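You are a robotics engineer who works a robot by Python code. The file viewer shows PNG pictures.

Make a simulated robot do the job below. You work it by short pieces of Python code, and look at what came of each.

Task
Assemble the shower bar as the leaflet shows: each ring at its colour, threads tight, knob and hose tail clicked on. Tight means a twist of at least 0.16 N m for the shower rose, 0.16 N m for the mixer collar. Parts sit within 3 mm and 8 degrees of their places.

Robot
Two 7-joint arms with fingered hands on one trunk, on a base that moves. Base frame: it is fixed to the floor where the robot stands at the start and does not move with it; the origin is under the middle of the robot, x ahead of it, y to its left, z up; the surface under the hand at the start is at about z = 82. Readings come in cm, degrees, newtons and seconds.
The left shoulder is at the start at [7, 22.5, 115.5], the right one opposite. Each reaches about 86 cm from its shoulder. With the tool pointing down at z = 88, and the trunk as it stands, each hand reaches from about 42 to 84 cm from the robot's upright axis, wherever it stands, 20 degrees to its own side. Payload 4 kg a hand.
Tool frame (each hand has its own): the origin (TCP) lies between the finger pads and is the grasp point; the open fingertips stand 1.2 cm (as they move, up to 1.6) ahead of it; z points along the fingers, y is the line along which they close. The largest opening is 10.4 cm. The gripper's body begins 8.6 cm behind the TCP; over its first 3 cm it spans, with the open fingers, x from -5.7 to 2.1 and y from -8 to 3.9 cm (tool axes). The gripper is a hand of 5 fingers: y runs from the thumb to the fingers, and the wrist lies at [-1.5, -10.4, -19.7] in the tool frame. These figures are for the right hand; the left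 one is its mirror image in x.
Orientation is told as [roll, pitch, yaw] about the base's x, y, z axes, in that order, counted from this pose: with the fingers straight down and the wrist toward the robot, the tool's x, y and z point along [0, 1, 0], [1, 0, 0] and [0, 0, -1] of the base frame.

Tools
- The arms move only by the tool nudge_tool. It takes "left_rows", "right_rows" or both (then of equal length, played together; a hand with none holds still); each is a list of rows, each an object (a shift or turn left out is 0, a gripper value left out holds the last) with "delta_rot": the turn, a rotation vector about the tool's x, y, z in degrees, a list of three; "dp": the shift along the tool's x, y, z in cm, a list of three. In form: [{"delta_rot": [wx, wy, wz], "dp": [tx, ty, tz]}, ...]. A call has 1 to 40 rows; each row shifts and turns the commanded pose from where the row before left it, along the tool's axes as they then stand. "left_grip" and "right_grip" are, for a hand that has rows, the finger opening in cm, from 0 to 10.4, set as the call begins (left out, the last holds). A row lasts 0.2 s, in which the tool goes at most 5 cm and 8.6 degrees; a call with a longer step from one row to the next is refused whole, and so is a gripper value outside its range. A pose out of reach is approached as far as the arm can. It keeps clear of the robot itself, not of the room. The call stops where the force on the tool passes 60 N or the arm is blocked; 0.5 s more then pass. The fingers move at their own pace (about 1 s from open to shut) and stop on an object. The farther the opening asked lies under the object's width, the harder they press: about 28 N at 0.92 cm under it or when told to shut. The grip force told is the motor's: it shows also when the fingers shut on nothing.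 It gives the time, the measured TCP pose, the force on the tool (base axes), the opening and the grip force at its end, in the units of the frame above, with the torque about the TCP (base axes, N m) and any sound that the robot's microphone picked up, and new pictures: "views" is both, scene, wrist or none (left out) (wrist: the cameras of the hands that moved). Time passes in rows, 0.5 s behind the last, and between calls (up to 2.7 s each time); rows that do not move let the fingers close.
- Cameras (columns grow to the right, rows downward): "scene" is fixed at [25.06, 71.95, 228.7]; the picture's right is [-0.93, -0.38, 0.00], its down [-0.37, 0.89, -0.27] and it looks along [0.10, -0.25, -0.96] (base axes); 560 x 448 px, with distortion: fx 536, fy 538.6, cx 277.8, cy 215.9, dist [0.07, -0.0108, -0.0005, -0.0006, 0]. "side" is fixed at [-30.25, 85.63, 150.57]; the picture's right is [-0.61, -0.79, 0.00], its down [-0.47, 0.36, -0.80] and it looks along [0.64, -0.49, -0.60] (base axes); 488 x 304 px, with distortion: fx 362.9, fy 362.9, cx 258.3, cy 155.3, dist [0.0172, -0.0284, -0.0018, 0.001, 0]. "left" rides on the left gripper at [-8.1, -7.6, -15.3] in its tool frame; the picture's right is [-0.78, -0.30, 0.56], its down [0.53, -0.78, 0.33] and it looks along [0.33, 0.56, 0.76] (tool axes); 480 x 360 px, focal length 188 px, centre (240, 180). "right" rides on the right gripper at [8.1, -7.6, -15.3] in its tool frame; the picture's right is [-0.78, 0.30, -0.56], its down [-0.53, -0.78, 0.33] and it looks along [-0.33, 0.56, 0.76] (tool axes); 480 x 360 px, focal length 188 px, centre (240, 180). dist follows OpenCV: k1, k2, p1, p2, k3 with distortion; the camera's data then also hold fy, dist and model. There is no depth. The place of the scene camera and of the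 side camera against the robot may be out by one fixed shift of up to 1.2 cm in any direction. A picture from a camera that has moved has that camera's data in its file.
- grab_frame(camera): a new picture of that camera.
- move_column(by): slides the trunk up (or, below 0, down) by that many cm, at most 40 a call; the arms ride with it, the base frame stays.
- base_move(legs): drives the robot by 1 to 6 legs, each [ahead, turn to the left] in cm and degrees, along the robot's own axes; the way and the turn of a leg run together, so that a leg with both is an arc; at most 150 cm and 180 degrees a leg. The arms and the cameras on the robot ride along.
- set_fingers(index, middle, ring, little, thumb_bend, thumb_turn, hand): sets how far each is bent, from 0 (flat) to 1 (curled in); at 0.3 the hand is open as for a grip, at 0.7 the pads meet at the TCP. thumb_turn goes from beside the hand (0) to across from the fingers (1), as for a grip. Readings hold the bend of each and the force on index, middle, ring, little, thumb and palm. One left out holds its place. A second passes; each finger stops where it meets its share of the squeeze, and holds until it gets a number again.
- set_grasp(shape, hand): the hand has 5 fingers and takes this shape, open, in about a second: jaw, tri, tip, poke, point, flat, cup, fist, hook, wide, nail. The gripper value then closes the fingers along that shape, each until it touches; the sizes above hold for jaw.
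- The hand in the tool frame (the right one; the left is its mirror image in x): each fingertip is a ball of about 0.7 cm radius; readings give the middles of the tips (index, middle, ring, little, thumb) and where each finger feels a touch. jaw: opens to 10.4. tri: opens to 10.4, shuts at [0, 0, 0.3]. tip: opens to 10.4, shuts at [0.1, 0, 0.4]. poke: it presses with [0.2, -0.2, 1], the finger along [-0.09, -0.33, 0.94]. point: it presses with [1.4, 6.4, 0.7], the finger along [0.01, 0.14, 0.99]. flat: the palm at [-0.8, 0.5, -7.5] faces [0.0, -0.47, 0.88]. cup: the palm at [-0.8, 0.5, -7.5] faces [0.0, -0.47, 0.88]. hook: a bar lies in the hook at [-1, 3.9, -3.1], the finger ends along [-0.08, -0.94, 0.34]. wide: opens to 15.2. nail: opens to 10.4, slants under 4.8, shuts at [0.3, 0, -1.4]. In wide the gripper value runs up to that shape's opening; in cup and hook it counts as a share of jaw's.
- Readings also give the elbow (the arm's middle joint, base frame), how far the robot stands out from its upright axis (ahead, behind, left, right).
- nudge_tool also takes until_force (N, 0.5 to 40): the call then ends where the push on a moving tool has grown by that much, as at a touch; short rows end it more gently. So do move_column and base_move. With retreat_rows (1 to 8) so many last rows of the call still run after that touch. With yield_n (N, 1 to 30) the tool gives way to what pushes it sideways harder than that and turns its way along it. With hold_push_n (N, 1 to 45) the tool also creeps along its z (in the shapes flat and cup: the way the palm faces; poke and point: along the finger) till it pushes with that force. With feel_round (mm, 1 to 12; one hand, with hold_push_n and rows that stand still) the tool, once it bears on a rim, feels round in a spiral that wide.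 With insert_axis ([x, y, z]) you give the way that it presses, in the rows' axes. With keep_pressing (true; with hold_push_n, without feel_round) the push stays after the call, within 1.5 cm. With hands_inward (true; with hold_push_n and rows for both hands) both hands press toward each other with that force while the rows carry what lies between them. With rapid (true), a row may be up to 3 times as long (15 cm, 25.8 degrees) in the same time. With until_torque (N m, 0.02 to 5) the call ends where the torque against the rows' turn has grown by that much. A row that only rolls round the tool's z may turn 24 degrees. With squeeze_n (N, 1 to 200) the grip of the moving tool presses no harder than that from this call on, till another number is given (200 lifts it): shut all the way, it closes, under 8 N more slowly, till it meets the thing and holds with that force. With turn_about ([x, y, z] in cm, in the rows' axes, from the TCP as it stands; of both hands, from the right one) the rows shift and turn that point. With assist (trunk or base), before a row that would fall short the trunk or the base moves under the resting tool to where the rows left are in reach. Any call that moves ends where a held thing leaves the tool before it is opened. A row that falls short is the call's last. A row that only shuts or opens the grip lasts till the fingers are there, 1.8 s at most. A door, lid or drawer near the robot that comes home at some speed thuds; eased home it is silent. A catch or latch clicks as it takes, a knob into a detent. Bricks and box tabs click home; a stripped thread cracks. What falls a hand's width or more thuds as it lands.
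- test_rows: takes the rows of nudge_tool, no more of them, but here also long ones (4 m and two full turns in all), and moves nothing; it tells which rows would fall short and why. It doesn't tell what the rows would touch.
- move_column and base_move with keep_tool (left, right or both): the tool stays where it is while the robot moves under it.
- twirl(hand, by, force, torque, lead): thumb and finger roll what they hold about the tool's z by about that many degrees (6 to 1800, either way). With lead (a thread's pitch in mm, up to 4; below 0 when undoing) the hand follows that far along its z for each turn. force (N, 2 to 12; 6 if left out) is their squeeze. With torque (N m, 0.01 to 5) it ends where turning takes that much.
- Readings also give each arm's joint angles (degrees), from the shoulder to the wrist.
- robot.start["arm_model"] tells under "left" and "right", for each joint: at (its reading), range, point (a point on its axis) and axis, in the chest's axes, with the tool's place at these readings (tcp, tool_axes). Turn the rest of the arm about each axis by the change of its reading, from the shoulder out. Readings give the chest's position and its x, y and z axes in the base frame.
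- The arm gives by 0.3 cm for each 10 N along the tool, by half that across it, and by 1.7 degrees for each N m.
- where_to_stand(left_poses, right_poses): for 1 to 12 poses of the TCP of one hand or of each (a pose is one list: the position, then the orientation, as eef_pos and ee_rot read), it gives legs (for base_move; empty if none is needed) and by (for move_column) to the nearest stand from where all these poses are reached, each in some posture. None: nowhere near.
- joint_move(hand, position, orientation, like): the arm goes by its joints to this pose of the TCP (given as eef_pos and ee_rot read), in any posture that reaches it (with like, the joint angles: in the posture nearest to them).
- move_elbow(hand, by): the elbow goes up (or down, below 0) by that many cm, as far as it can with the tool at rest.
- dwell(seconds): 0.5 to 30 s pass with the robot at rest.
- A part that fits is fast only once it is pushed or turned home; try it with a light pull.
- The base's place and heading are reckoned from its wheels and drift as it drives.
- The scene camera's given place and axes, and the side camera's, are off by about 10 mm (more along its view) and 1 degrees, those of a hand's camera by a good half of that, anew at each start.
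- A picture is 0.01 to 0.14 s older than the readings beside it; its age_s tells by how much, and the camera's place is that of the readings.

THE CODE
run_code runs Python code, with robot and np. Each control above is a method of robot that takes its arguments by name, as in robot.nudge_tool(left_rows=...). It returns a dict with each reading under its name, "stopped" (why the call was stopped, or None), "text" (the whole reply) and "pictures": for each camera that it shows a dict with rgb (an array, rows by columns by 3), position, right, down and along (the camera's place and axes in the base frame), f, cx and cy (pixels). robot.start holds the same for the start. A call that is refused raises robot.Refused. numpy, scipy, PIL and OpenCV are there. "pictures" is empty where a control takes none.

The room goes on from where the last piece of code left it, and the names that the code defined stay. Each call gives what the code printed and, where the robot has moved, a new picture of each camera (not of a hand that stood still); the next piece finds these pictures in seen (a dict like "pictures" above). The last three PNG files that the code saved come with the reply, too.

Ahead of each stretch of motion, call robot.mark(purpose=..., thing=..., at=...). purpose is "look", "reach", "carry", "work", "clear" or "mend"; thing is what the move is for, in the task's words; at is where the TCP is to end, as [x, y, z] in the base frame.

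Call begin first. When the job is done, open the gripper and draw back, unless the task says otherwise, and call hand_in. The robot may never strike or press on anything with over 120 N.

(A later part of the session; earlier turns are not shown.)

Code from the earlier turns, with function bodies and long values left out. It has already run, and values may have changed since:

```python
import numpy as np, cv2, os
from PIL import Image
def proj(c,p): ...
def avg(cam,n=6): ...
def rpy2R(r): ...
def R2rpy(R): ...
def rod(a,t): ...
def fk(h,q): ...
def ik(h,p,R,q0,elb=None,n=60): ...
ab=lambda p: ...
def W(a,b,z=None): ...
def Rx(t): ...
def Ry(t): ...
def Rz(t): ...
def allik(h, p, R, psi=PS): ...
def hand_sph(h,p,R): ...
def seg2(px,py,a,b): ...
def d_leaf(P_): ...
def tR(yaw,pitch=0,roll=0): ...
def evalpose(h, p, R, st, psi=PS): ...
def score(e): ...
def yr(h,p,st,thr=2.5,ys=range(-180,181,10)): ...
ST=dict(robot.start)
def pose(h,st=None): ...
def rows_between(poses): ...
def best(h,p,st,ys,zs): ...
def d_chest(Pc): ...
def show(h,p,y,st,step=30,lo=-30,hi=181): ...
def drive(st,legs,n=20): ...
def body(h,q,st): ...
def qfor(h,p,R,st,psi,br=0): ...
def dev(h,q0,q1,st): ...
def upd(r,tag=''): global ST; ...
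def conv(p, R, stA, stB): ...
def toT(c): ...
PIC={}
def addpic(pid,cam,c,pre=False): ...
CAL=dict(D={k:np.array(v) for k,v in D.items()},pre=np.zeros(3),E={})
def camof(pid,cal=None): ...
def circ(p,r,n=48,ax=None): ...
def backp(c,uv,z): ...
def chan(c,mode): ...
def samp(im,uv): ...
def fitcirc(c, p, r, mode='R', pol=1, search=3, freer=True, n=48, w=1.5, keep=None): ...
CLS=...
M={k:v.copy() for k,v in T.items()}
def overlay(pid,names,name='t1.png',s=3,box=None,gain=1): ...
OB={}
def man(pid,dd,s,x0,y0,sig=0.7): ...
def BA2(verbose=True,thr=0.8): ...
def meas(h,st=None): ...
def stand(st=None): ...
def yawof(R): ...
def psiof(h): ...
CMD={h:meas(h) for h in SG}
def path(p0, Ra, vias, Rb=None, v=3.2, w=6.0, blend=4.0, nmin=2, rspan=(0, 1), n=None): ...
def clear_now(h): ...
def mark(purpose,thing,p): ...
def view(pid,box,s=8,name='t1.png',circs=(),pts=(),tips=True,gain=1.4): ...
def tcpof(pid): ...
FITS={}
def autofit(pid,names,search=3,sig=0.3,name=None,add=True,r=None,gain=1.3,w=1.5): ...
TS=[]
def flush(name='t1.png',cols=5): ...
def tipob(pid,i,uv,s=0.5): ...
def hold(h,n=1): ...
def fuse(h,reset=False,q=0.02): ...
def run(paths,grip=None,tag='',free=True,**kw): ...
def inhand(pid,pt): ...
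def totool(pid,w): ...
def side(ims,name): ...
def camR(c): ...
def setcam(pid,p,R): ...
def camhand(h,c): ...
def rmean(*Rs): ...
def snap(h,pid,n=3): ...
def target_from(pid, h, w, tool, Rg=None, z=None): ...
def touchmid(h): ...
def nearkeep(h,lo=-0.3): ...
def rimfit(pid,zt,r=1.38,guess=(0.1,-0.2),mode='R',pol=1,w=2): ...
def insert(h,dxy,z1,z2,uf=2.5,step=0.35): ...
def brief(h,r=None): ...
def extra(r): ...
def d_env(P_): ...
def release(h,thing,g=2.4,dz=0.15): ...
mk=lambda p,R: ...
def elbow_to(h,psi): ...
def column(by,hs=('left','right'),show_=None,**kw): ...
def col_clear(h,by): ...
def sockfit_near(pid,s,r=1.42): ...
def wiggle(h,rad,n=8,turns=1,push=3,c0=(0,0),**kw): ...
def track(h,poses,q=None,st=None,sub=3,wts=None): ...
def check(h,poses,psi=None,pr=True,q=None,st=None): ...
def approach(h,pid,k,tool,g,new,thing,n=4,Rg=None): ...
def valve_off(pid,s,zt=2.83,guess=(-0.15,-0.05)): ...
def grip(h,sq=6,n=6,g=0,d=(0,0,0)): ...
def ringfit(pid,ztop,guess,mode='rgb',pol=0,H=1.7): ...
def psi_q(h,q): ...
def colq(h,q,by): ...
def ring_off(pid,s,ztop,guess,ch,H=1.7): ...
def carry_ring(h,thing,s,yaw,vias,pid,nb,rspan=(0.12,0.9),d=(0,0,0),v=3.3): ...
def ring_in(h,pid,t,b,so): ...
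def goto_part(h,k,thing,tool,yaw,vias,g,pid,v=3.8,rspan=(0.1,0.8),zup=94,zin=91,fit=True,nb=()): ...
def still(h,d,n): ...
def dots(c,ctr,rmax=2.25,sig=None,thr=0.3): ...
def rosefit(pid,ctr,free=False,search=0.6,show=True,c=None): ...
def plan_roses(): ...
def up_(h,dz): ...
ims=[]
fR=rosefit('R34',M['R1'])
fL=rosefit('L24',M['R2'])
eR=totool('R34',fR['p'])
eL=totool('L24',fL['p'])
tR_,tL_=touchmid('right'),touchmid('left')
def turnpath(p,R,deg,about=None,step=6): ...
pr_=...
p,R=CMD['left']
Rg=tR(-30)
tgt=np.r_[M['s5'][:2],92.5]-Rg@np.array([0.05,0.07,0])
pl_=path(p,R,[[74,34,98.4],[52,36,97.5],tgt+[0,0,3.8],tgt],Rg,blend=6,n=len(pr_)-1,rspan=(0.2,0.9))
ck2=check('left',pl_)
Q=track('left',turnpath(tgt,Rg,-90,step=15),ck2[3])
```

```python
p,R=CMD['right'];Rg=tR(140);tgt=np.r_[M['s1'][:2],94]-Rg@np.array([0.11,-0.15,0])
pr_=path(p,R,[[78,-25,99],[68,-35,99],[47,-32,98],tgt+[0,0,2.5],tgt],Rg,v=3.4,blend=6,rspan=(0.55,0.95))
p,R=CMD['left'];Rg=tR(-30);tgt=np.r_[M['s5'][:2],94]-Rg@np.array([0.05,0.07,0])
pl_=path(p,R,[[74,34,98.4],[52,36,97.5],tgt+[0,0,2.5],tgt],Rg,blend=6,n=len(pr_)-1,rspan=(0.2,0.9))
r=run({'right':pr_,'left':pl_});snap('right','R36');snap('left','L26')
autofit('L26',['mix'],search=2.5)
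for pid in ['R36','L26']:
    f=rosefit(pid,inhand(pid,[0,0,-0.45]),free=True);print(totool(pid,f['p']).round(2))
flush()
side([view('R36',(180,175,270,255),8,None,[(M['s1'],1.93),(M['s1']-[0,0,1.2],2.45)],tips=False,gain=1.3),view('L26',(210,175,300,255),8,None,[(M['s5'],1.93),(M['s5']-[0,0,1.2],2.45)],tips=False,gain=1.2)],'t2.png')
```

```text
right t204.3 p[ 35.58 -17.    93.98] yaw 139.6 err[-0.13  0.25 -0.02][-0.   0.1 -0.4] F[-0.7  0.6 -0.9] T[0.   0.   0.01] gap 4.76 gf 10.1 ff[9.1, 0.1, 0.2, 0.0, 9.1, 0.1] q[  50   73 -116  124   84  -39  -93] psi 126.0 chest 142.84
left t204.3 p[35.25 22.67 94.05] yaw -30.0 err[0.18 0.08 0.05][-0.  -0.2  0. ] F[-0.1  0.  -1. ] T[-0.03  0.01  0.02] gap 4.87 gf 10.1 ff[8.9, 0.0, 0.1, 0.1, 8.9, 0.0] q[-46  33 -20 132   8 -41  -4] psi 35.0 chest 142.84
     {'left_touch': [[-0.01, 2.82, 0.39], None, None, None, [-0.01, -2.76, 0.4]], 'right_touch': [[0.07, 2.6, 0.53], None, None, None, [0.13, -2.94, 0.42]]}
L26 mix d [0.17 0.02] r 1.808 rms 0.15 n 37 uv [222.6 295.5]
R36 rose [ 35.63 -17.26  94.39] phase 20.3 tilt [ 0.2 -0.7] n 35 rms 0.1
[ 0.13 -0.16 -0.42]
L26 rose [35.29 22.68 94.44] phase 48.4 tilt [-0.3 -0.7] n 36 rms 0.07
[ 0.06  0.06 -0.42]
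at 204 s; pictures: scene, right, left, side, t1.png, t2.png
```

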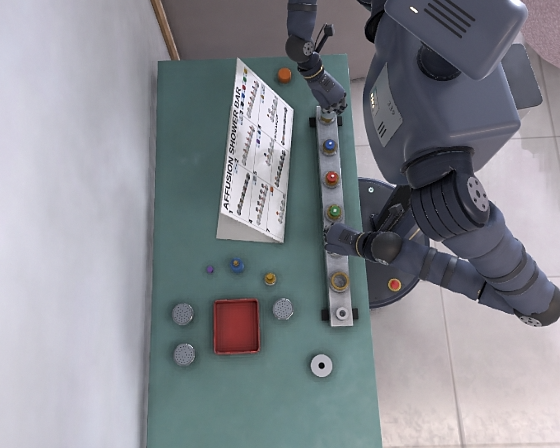

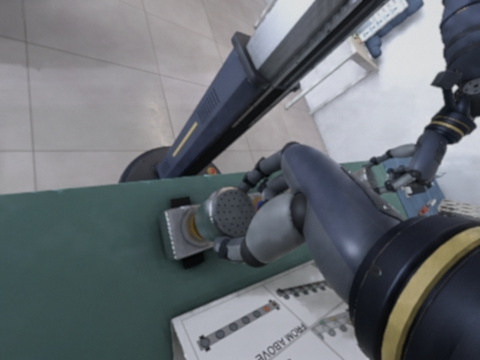

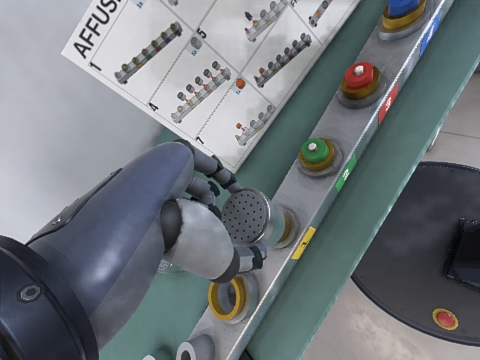

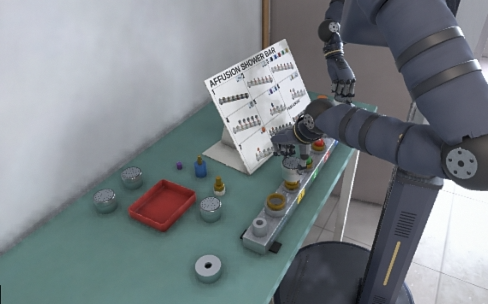

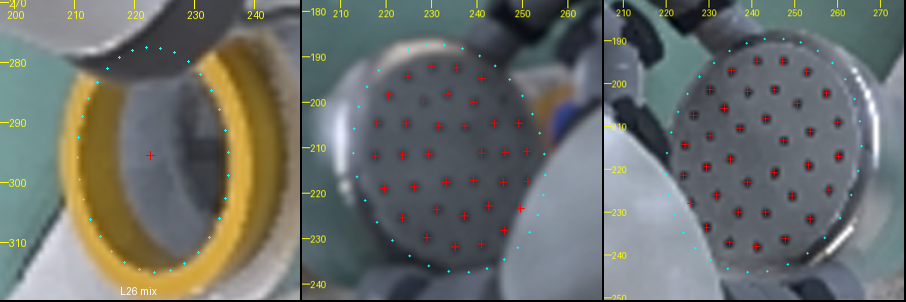

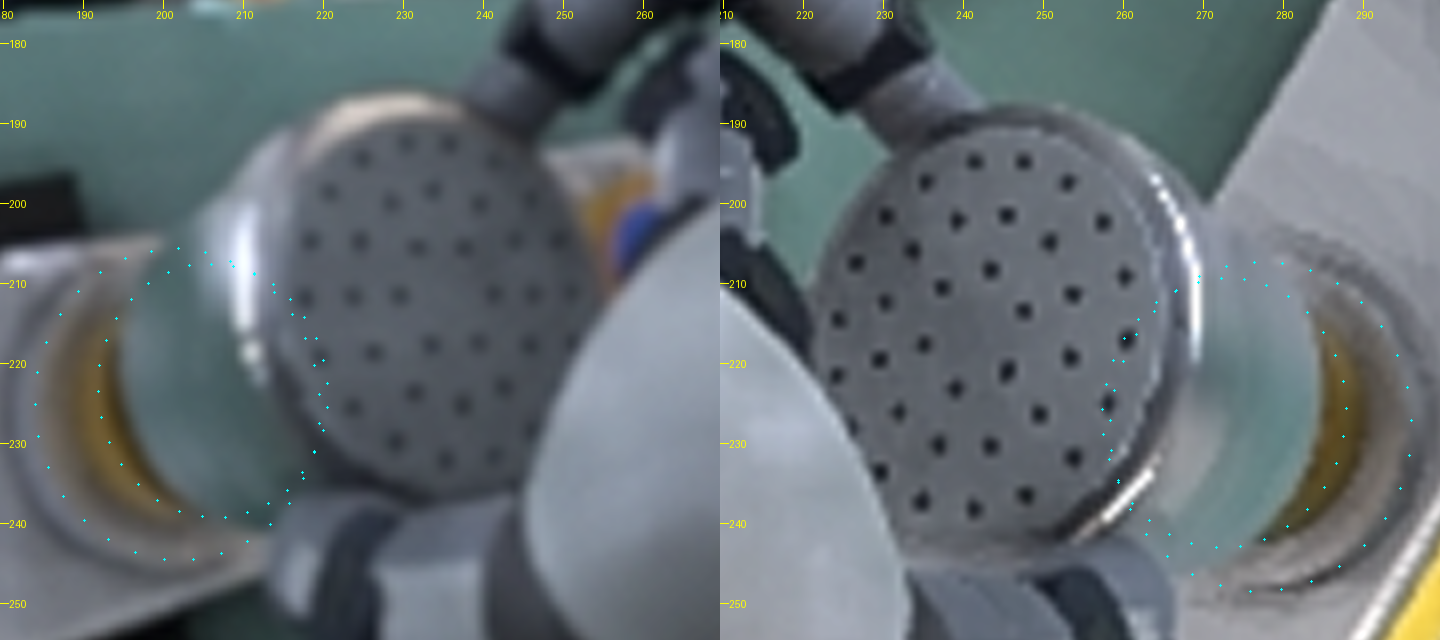

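```python
import inspect
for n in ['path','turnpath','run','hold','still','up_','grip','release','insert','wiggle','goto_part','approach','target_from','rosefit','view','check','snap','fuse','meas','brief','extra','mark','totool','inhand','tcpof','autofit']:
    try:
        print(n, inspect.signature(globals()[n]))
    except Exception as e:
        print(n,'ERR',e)
BA2()
print({k:np.round(v,2).tolist() for k,v in M.items()})
print(CAL if not isinstance(CAL,dict) else {k:np.round(v,3) for k,v in CAL.items()})
```

```text
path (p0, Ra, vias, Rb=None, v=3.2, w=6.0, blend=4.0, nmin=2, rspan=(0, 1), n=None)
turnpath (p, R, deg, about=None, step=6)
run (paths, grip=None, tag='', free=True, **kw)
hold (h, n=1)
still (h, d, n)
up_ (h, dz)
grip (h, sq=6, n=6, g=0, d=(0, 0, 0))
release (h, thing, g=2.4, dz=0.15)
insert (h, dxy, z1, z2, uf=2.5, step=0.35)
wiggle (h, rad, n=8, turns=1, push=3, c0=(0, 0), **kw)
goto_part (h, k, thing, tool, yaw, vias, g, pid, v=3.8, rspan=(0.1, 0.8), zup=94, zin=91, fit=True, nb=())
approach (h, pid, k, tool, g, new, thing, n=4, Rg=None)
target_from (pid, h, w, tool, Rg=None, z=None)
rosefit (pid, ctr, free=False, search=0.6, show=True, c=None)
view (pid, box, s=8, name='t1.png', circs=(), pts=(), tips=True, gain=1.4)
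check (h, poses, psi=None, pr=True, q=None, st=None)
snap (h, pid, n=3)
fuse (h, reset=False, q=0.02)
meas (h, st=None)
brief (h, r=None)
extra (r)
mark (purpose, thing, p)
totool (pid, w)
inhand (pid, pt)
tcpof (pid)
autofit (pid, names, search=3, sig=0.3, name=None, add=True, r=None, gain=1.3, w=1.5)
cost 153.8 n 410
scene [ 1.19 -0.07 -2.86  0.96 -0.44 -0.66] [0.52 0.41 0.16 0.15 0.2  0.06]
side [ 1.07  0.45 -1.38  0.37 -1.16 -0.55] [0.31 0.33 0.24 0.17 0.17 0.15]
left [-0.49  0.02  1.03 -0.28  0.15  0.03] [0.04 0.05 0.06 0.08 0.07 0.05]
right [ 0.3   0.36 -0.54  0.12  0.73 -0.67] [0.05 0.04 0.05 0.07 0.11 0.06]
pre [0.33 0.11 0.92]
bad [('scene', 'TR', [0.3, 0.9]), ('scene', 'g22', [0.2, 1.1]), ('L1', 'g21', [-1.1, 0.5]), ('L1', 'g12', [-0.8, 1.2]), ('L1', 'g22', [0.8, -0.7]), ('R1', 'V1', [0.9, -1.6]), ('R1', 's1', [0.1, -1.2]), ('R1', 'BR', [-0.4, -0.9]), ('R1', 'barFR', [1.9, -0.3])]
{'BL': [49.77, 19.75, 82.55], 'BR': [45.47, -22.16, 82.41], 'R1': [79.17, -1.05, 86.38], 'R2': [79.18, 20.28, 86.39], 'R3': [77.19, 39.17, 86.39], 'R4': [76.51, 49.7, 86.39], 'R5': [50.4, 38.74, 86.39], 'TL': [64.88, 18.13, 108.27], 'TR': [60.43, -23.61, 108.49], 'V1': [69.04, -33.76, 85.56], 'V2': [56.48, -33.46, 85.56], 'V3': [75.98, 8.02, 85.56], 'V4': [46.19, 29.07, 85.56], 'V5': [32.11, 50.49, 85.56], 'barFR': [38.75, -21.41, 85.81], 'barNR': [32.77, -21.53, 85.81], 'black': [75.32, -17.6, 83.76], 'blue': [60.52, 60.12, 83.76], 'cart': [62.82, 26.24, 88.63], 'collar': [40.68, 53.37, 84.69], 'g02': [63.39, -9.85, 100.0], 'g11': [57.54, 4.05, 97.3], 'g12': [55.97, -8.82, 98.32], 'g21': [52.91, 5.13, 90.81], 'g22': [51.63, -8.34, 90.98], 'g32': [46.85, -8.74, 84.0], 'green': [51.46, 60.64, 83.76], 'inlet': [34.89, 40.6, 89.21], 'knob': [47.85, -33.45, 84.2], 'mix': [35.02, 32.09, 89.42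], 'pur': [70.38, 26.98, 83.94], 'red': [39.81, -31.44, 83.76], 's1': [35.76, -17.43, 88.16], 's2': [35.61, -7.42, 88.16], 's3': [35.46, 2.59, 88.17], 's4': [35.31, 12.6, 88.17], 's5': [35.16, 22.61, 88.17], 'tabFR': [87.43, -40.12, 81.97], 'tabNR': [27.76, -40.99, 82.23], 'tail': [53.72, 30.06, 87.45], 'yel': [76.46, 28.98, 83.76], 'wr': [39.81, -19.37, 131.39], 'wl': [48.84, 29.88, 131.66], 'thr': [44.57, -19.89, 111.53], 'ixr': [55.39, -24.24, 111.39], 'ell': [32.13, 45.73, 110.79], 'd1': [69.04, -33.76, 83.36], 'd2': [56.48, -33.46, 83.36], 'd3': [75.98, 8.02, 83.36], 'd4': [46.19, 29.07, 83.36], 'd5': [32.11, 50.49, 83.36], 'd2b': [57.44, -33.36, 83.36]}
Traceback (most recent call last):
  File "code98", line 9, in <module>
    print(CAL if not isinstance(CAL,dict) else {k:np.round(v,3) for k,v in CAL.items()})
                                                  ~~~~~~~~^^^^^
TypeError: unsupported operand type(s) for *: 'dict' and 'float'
at 204 s; pictures: none, as the robot has not moved
```

```python
for h,pid,top,k in [('left','L26',(0.06,0.06,-0.42),'s5'),('right','R36',(0.13,-0.16,-0.42),'s1')]:
    f=rosefit(pid,inhand(pid,top),free='z');f2=rosefit(pid,f['p'],free=True,show=False)
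    t=totool(pid,f['p']);p,R=tcpof(pid)
    print(h,'top in tool',t.round(2),'tcp',p.round(2),'tool z',R[:,2].round(3),'cmd',CMD[h][0].round(2),'top-socket',(f['p']-M[k]).round(2))
    if (pid,k) in OB:
        w=backp(camof(pid),OB[(pid,k)][0],M[k][2])[0];print(' own obs',w.round(2),M[k].round(2))
    print([kk for kk in OB if kk[0]==pid])
flush('t1.png')
print(ST['text'])
```

```text
L26 rose [35.16 22.69 94.43] phase 48.6 tilt [0. 0.] n 36 rms 0.09
L26 rose [35.19 22.7  94.4 ] phase 48.4 tilt [-0.3 -0.7] n 36 rms 0.07
left top in tool [ 0.04  0.04 -0.46] tcp [35.11 22.68 93.97] tool z [ 0.003  0.    -1.   ] cmd [35.21 22.66 94.04] top-socket [0.01 0.08 6.27]
[('L26', 'mix')]
R36 rose [ 35.63 -17.27  94.41] phase 20.5 tilt [0. 0.] n 35 rms 0.15
R36 rose [ 35.63 -17.26  94.39] phase 20.3 tilt [ 0.2 -0.7] n 35 rms 0.1
right top in tool [ 0.14 -0.16 -0.44] tcp [ 35.59 -17.06  93.97] tool z [-0.001  0.001 -1.   ] cmd [ 35.61 -17.05  93.98] top-socket [-0.13  0.16  6.24]
[]
time: 204.3
left_eef_pos: [22.64, 35.27, 94.05]
left_ee_rot: [0.1, -0.2, -5.4]
left_ft_force: [-0.1, 0.0, -1.0]
left_torque: [-0.03, 0.0, 0.02]
left_finger_gap: 4.87
left_grasp_force: 10.1
left_shape: tip
left_bend: [0.5, 1.0, 1.0, 1.0, 0.52, 1.0]
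left_finger forces: [8.9, 0.0, 0.1, 0.1, 8.9, 0.0]
left_fingertips: [[0.01, 3.23, 0.35], [0.81, -0.23, -5.75], [2.57, -0.51, -6.48], [3.71, -0.42, -7.08], [0.04, -3.18, 0.24]]
left_touch: [[-0.01, 2.82, 0.39], -, -, -, [-0.01, -2.76, 0.4]]
left_joint angles: [-46.4, 32.8, -20.1, 132.5, 8.5, -41.1, -4.1]
left_elbow: [-17.63, 39.46, 121.88]
right_eef_pos: [39.43, -0.68, 93.98]
right_ee_rot: [0.1, -0.1, 164.2]
right_ft_force: [-0.9, 0.2, -0.9]
right_torque: [0.0, 0.0, 0.01]
right_finger_gap: 4.76
right_grasp_force: 10.1
right_shape: tip
right_bend: [0.52, 1.0, 1.0, 1.0, 0.51, 1.0]
right_finger forces: [9.1, 0.1, 0.2, 0.0, 9.1, 0.1]
right_fingertips: [[0.06, 2.97, 0.47], [-0.86, -0.22, -5.85], [-2.55, -0.47, -6.52], [-3.68, -0.51, -7.04], [-0.07, -3.42, 0.24]]
right_touch: [[0.07, 2.6, 0.53], -, -, -, [0.13, -2.94, 0.42]]
right_joint angles: [49.7, 73.3, -116.1, 123.7, 83.9, -39.0, -92.9]
right_elbow: [56.42, -24.09, 134.64]
left joints allow a turn about the tool's z of: [280.0, -40.0]
right joints allow a turn about the tool's z of: [40.0, -170.0]
trunk travel left (down, up): [-92.2, 1.8]
robot x, y, heading: [14.2, 12.58, 33.4]
stands out: [27.7, 27.0, 47.2, 60.9]
chest position: [14.43, 12.35, 142.84]
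chest axes: [[0.8337, 0.5521, -0.0003], [-0.5521, 0.8337, 0.0002], [0.0004, 0.0, 1.0]]
at 204 s; pictures: t1.png
```

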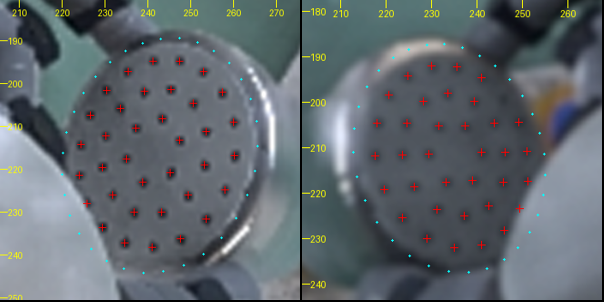

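```python
a=view('L26',(170,150,330,330),4,None,[(M['s5'],1.93),(M['s5']+[0,0,-1.2],1.93),(M['s4'],1.93),(M['mix'],2.3)],tips=False)
b=view('R36',(160,150,320,330),4,None,[(M['s1'],1.93),(M['s1']+[0,0,-1.2],1.93),(M['s2'],1.93)],tips=False)
side([a,b],'t1.png')
c=robot.grab_frame(camera='side');
im=c['pictures']['side']['rgb'] if 'pictures' in c else c['rgb']
Image.fromarray(im).resize((976,608),Image.LANCZOS).save('t2.png')
```

```text
at 204 s; pictures: t1.png, t2.png
```

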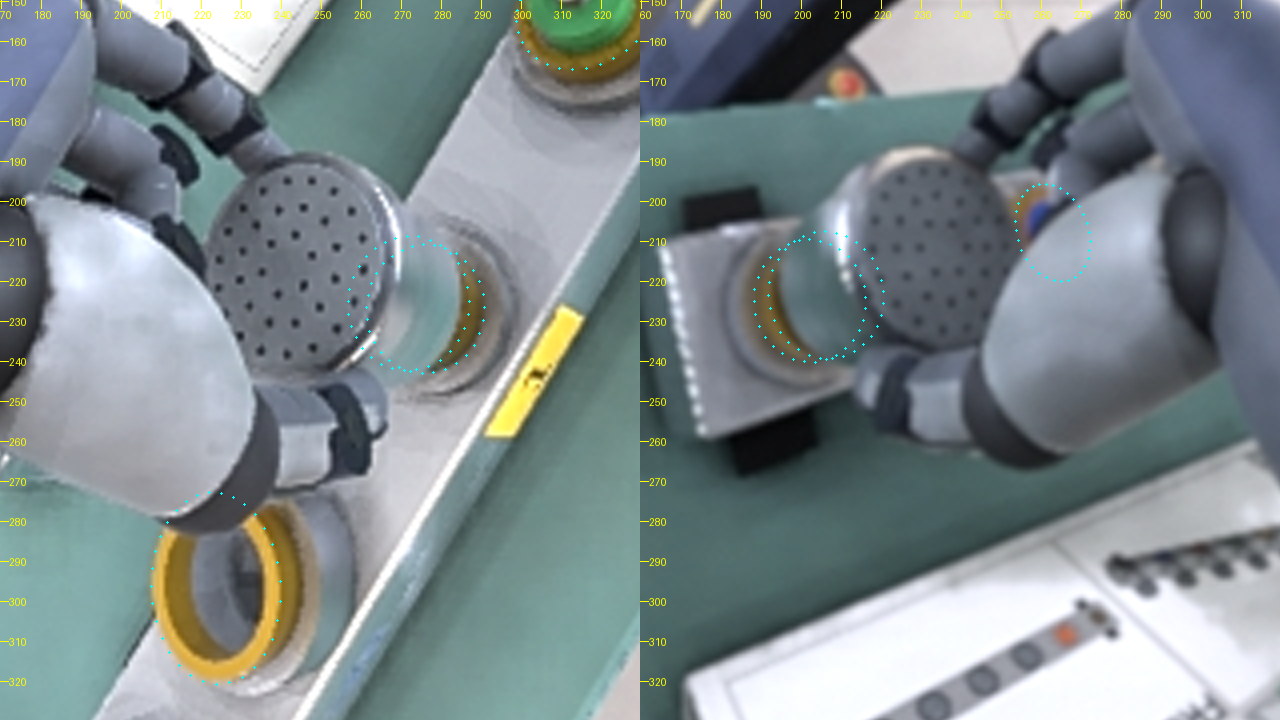

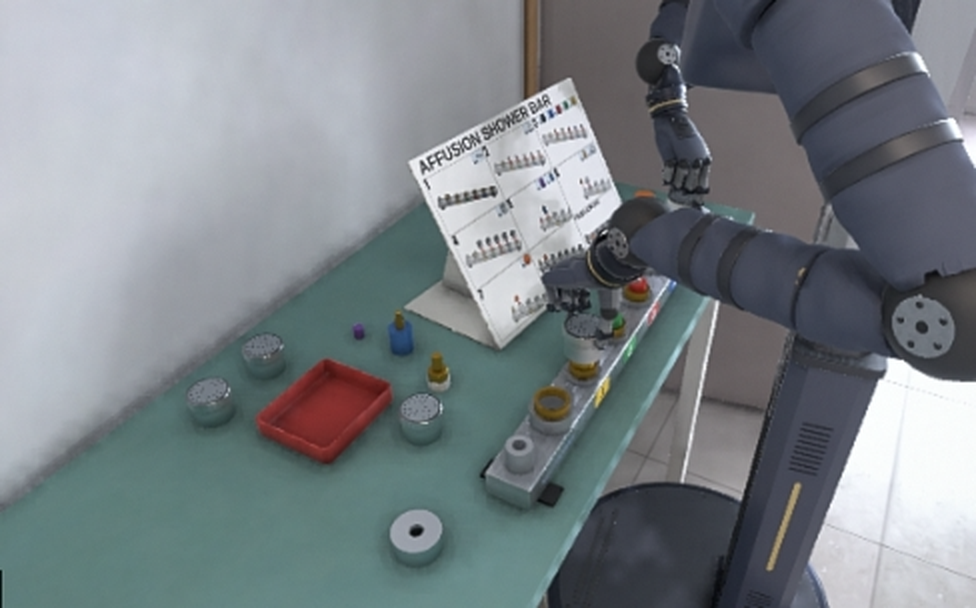

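```python
h='left';p,R=CMD[h];d=R.T@np.array([-0.03,-0.07,0])
mark('carry','shower rose',p+[0,0,-2.6])
r=insert(h,d[:2],92.3,90.7,uf=3,step=0.3)
snap(h,'L27');f=rosefit('L27',inhand('L27',(0.04,0.04,-0.46)),free=True);print(totool('L27',f['p']).round(2));flush('t2.png')
view('L27',(170,150,330,330),4,'t1.png',[(M['s5'],1.93),(M['s5']+[0,0,-1.2],1.93),(M['s4'],1.93),(M['mix'],2.3)],tips=False)
```

```text
left t206.4 p[34.96 22.52 91.59] yaw -30.0 err[-0.22 -0.07  0.89][-0. -0.  0.] F[-0.3 -0.6  0.4] T[ 0.01  0.02 -0.03] gap 4.87 gf 9.9 ff[9.2, 0.0, 0.0, 0.0, 9.7, 0.0] q[-45  32 -21 128   8 -38  -5] psi 34.0 chest 142.84
    stopped in row 7 (left hand): the force on the tool changed by as much as was asked; the commanded pose now lies on the row's line, as far along as th {'left_touch': [[0.02, 2.87, 0.38], None, None, None, [-0.01, -2.59, 0.43]], 'right_touch': [[0.12, 2.52, 0.47], None, None, None, [0.17, -2.88, 0.46]]}
L27 rose [35.03 22.54 91.98] phase 48.6 tilt [-0.1 -0.7] n 36 rms 0.08
[ 0.06  0.08 -0.41]
at 206 s; pictures: scene, left, side, t2.png, t1.png
```

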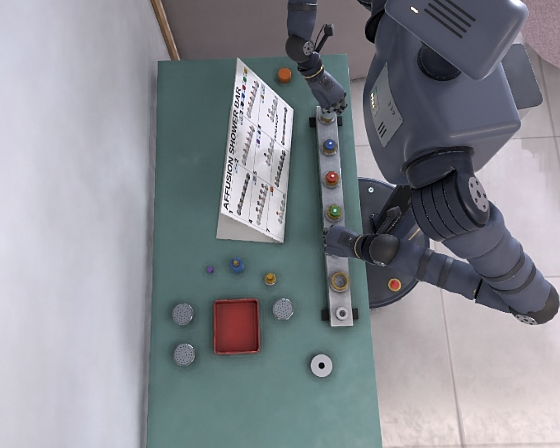

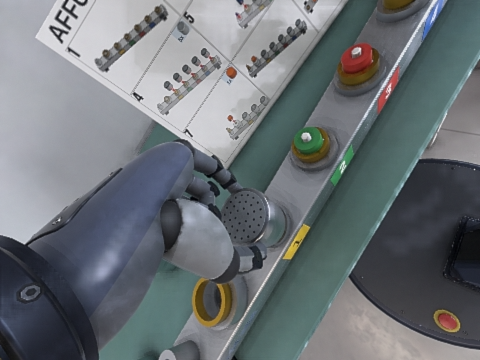

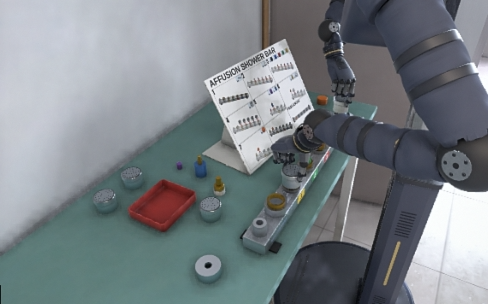

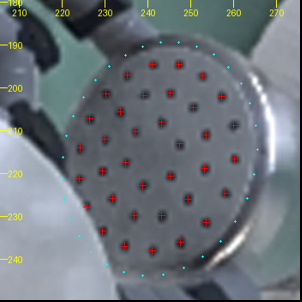

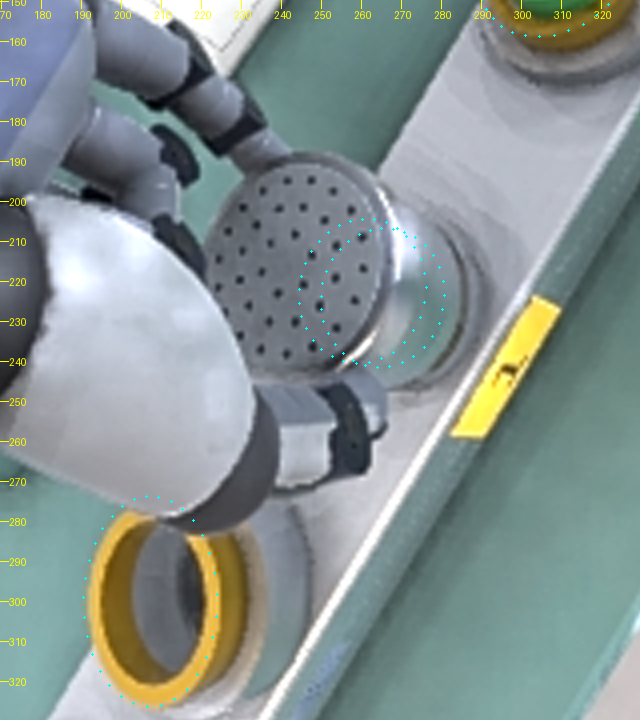

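```python
h='left';p,R=CMD[h]
mark('work','shower rose',p+[0,0,-0.7])
t0=ST['time']
r=upd(robot.twirl(hand=h,by=270,force=7,torque=0.22,lead=2.5),'twirl');fuse(h,True);brief(h);extra(r);print(r['text'][:900])
snap(h,'L28');f=rosefit('L28',M['s5']+[0,0,3.65],free=True);print(totool('L28',f['p']).round(2));flush('t2.png')
view('L28',(170,150,330,330),4,'t1.png',[(M['s5'],1.93),(M['s4'],1.93),(M['mix'],2.3)],tips=False)
```

```text
left t226.9 p[34.85 22.67 91.51] yaw -30.0 err[0. 0. 0.][0. 0. 0.] F[ 0.   0.3 -0.6] T[-0.01 -0.03  0.01] gap 5.91 gf 0.1 ff[0.0, 0.0, 0.1, 0.1, 0.0, 0.1] q[-45  32 -21 127   8 -38  -5] psi 35.0 chest 142.84
     {'right_touch': [[0.0, 2.42, 0.39], None, None, None, [0.1, -3.07, 0.33]], 'fingers rolled': 270.0, 'strokes': 10}
time: 226.9
left_eef_pos: [22.28, 35.1, 91.51]
left_ee_rot: [0.1, -0.2, -5.4]
left_ft_force: [-0.1, 0.3, -0.6]
left_torque: [0.0, -0.03, 0.01]
left_finger_gap: 5.91
left_grasp_force: 0.1
left_shape: tip
left_bend: [0.46, 0.95, 0.97, 0.99, 0.48, 1.0]
left_finger forces: [0.0, 0.0, 0.1, 0.1, 0.0, 0.1]
left_fingertips: [[0.07, 3.68, 0.41], [0.84, -0.22, -5.14], [2.52, -0.66, -5.9], [3.68, -0.63, -6.61], [0.01, -3.75, 0.32]]
left_joint angles: [-44.8, 32.0, -21.4, 127.3, 8.5, -37.6, -4.7]
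left_elbow: [-17.15, 38.86, 121.3]
right_eef_pos: [39.44, -0.7, 94.01]
right_ee_rot: [0.0, -0.1, 164.2]
right_ft_force: [-0.5, 0.1, -1.1]
right_torque: [-0.02, -0.01, -0.01]
right_finger_gap: 4.74
right_grasp_force: 10.2
right_shape: tip
right_bend: [0.53, 1.0, 1.0, 1.0, 0.5, 1.0]
right_finger forces: [9.7, 0.1, 0.1, 0.1, 9.7, 0.1]
right_fingertips: [[-0.08, 2.87, 0.38], [-0.86, -0.22, -5.85], [-2.62, -0.52
L28 rose [34.95 22.64 91.85] phase 31.3 tilt [ 0.1 -0.5] n 36 rms 0.08
[-0.02  0.08 -0.38]
at 227 s; pictures: scene, left, side, t2.png, t1.png
```

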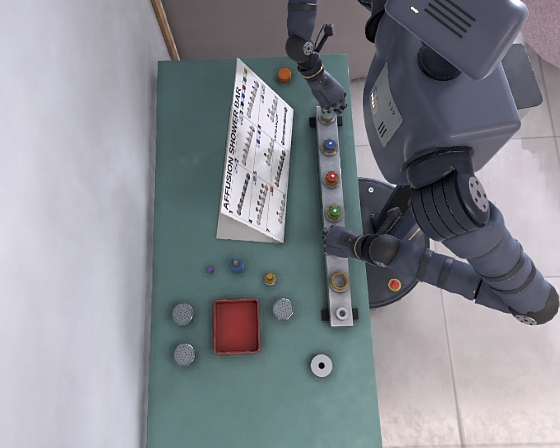

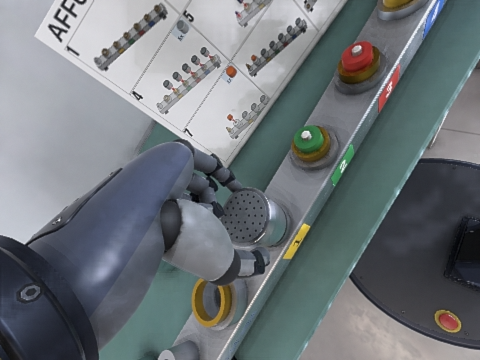

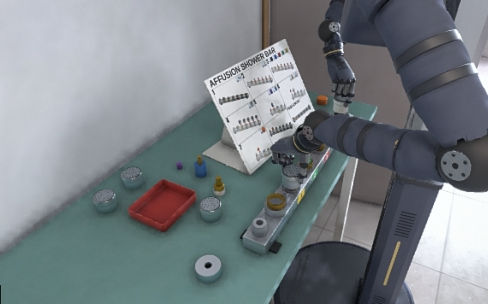

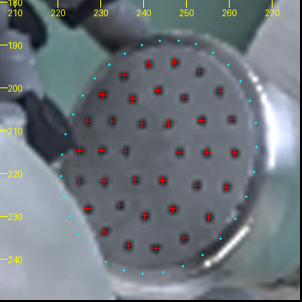

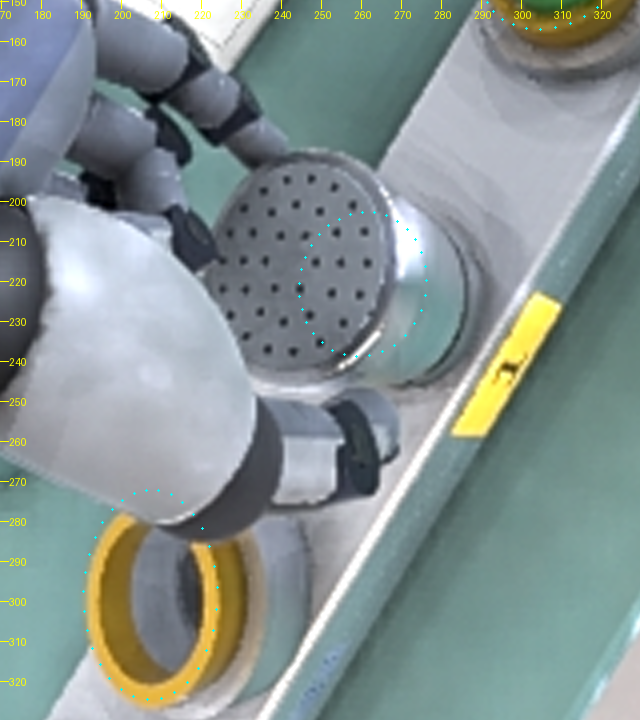

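```python
for pid in ['L27','L28']:
    autofit(pid,['mix'],search=2)
flush('t1.png')
for pid in ['L26','L27','L28']:
    f=rosefit(pid,inhand(pid,(0.04,0.04,-0.42)),free='z',show=False);F=FITS[(pid,'mix')];print(pid,(f['p']-F['p']).round(2),{k:np.round(v,2) for k,v in F.items() if k in('p','r')},OB[(pid,'mix')][0].round(2))
# image shift of the static scene
def shift(pa,pb,box):
    A=camof(pa)['rgb'].astype(np.float32).mean(2);B=camof(pb)['rgb'].astype(np.float32).mean(2);u0,v0,u1,v1=box
    W=np.array([[1,0,u0],[0,1,v0]],np.float32)
    cc,W=cv2.findTransformECC(A[v0:v1,u0:u1].copy(),B,W,cv2.MOTION_TRANSLATION,(3,100,1e-6),None,1);return (W[:,2]-[u0,v0]).round(2),round(cc,3)
for box in [(285,120,340,172),(330,40,390,100),(190,290,235,335),(280,222,315,265),(180,70,260,130)]:
    print(box,shift('L27','L28',box))
```

```text
L27 mix d [-0.13 -0.05] r 1.802 rms 0.14 n 43 uv [207.3 299.3]
L28 mix d [-0.17  0.09] r 1.805 rms 0.15 n 42 uv [206.8 299.1]
L26 rose [35.16 22.69 94.43] phase 48.6 tilt [0. 0.] n 36 rms 0.09
L26 [-0.01 -9.42  5.03] {'p': array([35.18, 32.11, 89.41]), 'r': np.float64(1.81)} [222.64 295.49]
L27 rose [35.   22.54 92.02] phase 48.7 tilt [0. 0.] n 36 rms 0.09
L27 [ 0.12 -9.51  2.6 ] {'p': array([34.88, 32.04, 89.42]), 'r': np.float64(1.8)} [207.26 299.32]
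L28 rose [34.93 22.63 91.88] phase 31.3 tilt [0. 0.] n 36 rms 0.08
L28 [ 0.08 -9.55  2.47] {'p': array([34.84, 32.18, 89.42]), 'r': np.float64(1.8)} [206.78 299.14]
(285, 120, 340, 172) (array([ 0.24, -1.43]), 0.965)
(330, 40, 390, 100) (array([ 0.6 , -1.71]), 0.958)
(190, 290, 235, 335) (array([-0.46,  0.03]), 0.984)
(280, 222, 315, 265) (array([ 0.29, -0.57]), 0.957)
(180, 70, 260, 130) (array([-0.23, -0.89]), 0.982)
at 227 s; pictures: t1.png
```

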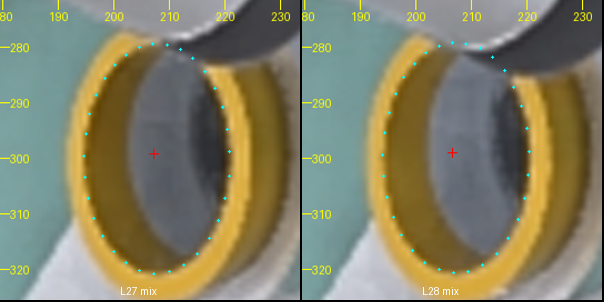

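```python
h='left'
r=upd(robot.twirl(hand=h,by=800,force=7,torque=0.22,lead=3),'twirl');fuse(h,True);brief(h);extra(r);print(r['text'][-700:])
snap(h,'L29');f=rosefit('L29',inhand('L29',(0.0,0.06,-0.4)),free=True);print(totool('L29',f['p']).round(2));autofit('L29',['mix'],search=2);print((f['p']-FITS[('L29','mix')]['p']).round(2));flush('t2.png')
view('L29',(170,150,330,330),4,'t1.png',[(M['s5'],1.93),(M['s4'],1.93),(M['mix'],2.3)],tips=False)
```

```text
left t288.7 p[35.1  22.59 91.39] yaw -50.4 err[0. 0. 0.][0. 0. 0.] F[-0.1 -0.3 -0.2] T[-0.02 -0.   -0.01] gap 6.28 gf 0.0 ff[0.0, 0.0, 0.1, 0.0, 0.0, 0.0] q[-32  47 -33 126  23 -36 -15] psi 65.0 chest 142.84
    the twist at the wrist rose to the torque asked for {'right_touch': [[-0.01, 2.53, 0.35], None, None, None, [0.04, -3.01, 0.35]], 'fingers rolled': 729.0, 'strokes': 24}
 1.0]
right_finger forces: [9.7, 0.0, 0.0, 0.0, 9.7, 0.1]
right_fingertips: [[-0.08, 2.87, 0.38], [-0.86, -0.22, -5.85], [-2.62, -0.52, -6.49], [-3.68, -0.51, -7.04], [-0.15, -3.54, 0.34]]
right_touch: [[-0.01, 2.53, 0.35], -, -, -, [0.04, -3.01, 0.35]]
right_joint angles: [49.7, 73.4, -116.0, 123.7, 84.0, -39.0, -93.0]
right_elbow: [56.23, -23.82, 134.77]
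trunk travel left (down, up): [-92.3, 1.7]
robot x, y, heading: [14.2, 12.58, 33.4]
stands out: [27.7, 27.0, 53.8, 60.9]
chest position: [14.39, 12.34, 142.84]
chest axes: [[0.8337, 0.5522, -0.0001], [-0.5522, 0.8337, 0.0001], [0.0001, 0.0, 1.0]]
fingers rolled: 729.0
strokes: 24
stopped: the twist at the wrist rose to the torque asked for
L29 rose [35.13 22.59 91.54] phase 55.2 tilt [ 0.2 -0.4] n 36 rms 0.09
[ 0.02 -0.03 -0.22]
L29 mix d [0.07 0.08] r 1.823 rms 0.15 n 48 uv [228.9 324.6]
[ 0.04 -9.58  2.12]
at 289 s; pictures: scene, left, side, t2.png, t1.png
```

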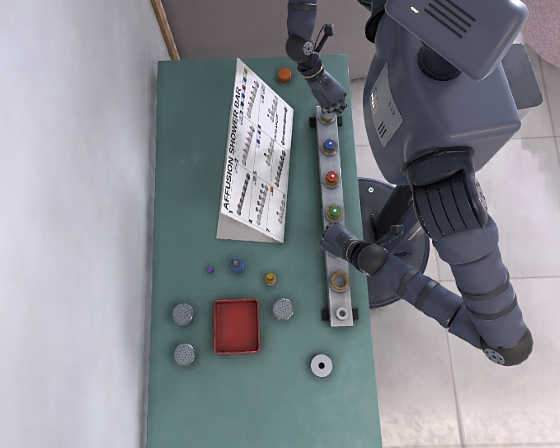

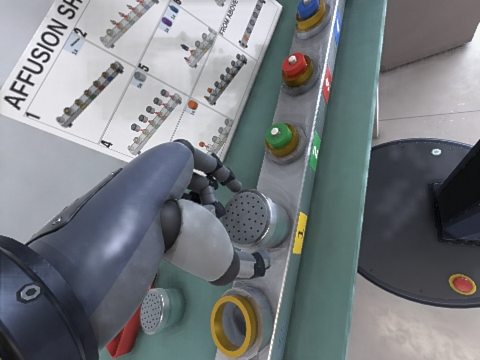

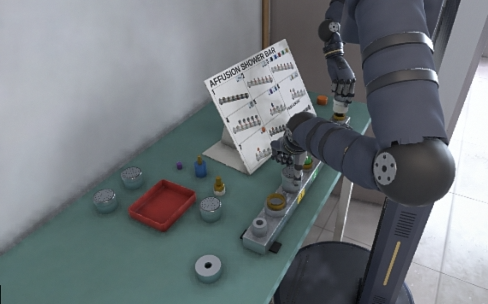

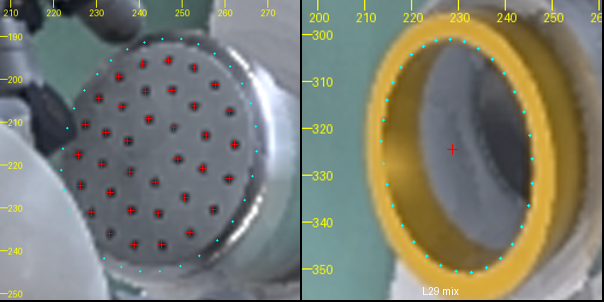

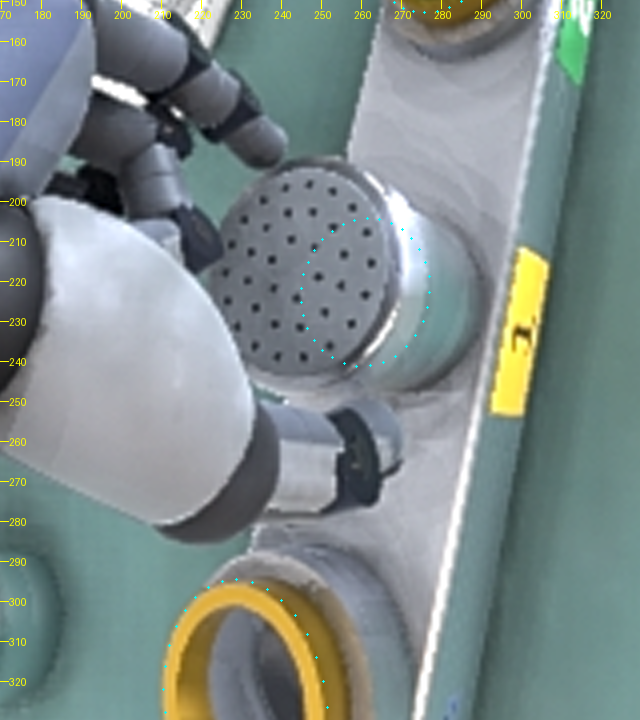

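```python
print(CLS)
for pid in PIC:
    if pid[0]=='R' and pid in CAL['E']:
        p,R=PIC[pid]['tcp'];p2,R2=tcpof(pid)
        if abs(p[1]+17)<3 and abs(p[0]-35.7)<3: print(pid,p.round(2),round(yawof(R)),(p2-p).round(2),[k[1] for k in OB if k[0]==pid])
snap('right','R37',n=6)
f=rosefit('R37',inhand('R37',(0.14,-0.16,-0.44)),free='z');print(totool('R37',f['p']).round(2),tcpof('R37')[0].round(2))
a=view('R37',(170,190,240,260),10,None,[(M['s1'],1.93),(M['s1']+[0,0,-1.2],1.93),(M['s1']+[0,0,-1.2],2.45),(M['s1']+[0,0,-2.35],2.45)],tips=False)
b=view('L26',(240,190,310,260),10,None,[(M['s5'],1.93),(M['s5']+[0,0,-1.2],1.93),(M['s5']+[0,0,-1.2],2.45),(M['s5']+[0,0,-2.35],2.45)],tips=False)
side([a,b],'t1.png');TS.clear()
Image.fromarray(camof('R37')['rgb'].astype(np.uint8)).resize((960,720),Image.LANCZOS).save('t2.png')
```

```text
{'ring': (1.35, 'rgb', 0), 'valve': (1.41, 'R', 1), 'sock': (1.42, 'R', -1), 'rose': (2.6, 'R', 1), 'collar': (2.84, 'R', 1), 'knob': (2.05, 'R', 1), 'mixo': (1.84, 'R', -1), 'inh': (0.84, 'dark', 1), 'pur': (0.75, 'R', 1)}
R10 [ 36.18 -17.51  92.27] 55 [-0.04  0.04 -0.03] ['red', 'knob', 'd4', 's2', 's3', 's4', 's1', 'BL', 'g21', 'V4', 'tail']
R11 [ 36.02 -17.28  91.19] 55 [0.08 0.04 0.03] ['s2', 's3', 'red']
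R31 [ 35.76 -17.36  91.68] 120 [ 0.02 -0.05 -0.03] ['s1']
R37 rose [ 35.73 -17.37  94.48] phase 20.4 tilt [0. 0.] n 34 rms 0.15
[ 0.15 -0.3  -0.49] [ 35.6  -17.06  93.98]
at 289 s; pictures: t1.png, t2.png
```

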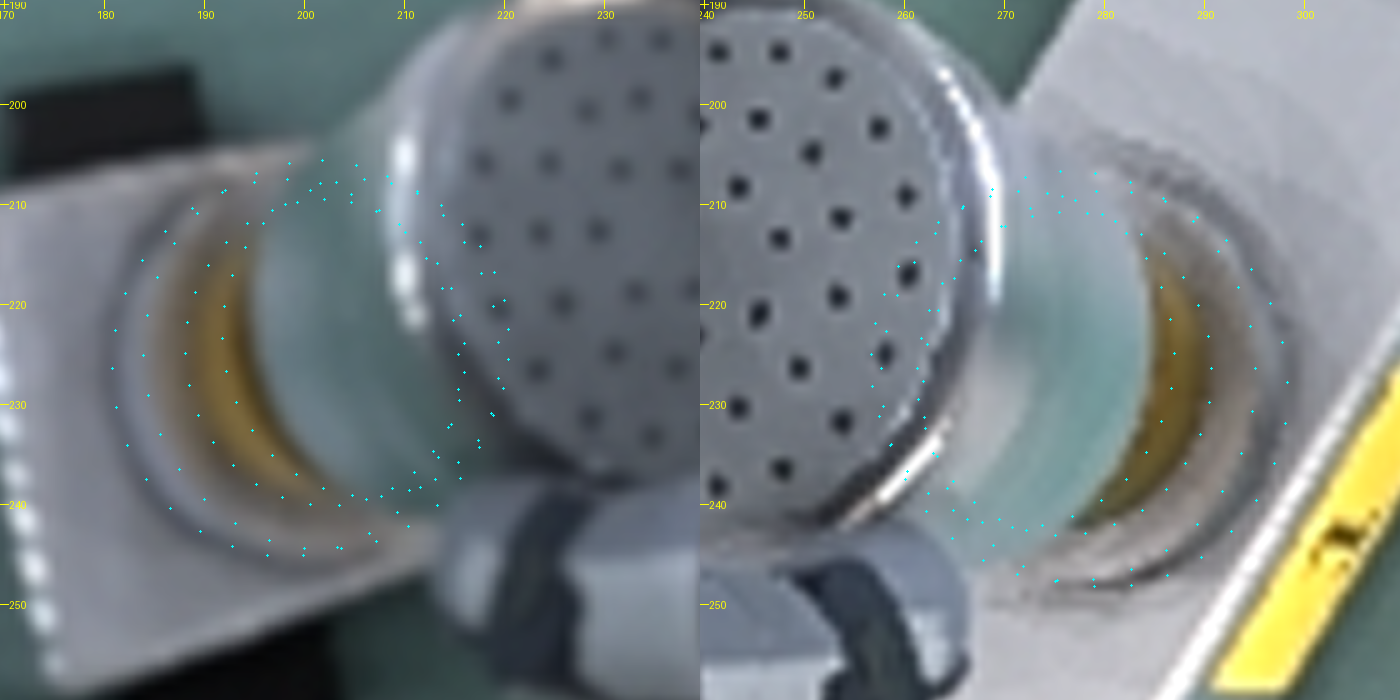

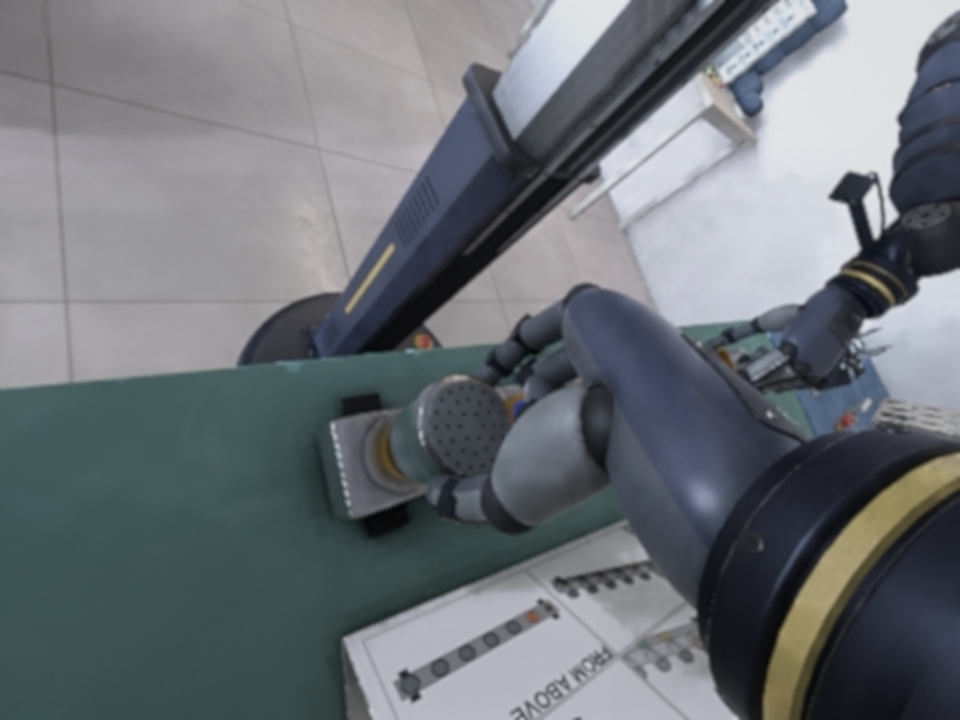

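```python
h='right';p,R=CMD[h];d=R.T@np.array([0.06,-0.10,0])
mark('carry','shower rose',p+[0,0,-2.5])
r=insert(h,d[:2],92.2,90.9,uf=3,step=0.27)
snap(h,'R38');f=rosefit('R38',inhand('R38',(0.15,-0.3,-0.49)),free=True);print(totool('R38',f['p']).round(2));flush('t2.png')
view('R38',(160,150,320,330),4,'t1.png',[(M['s1'],1.93),(M['s1']+[0,0,-1.2],2.45),(M['s2'],1.93)],tips=False)
```

```text
right t290.9 p[ 35.45 -17.21  91.55] yaw 139.6 err[-0.21 -0.06  0.65][ 0.  -0.1 -0.1] F[-0.3 -0.7 -0.5] T[-0.03 -0.03 -0.01] gap 4.76 gf 10.1 ff[9.7, 0.0, 0.1, 0.0, 9.8, 0.0] q[  47   70 -116  119   85  -37  -95] psi 128.0 chest 142.84
    stopped in row 7 (right hand): the force on the tool changed by as much as was asked; the commanded pose now lies on the row's line, as far along as t {'right_touch': [[0.04, 2.54, 0.41], None, None, None, [-0.02, -2.93, 0.45]]}
R38 rose [ 35.62 -17.4   92.03] phase 20.1 tilt [ 0.3 -0.3] n 35 rms 0.14
[ 0.09 -0.25 -0.45]
at 291 s; pictures: scene, right, side, t2.png, t1.png
```

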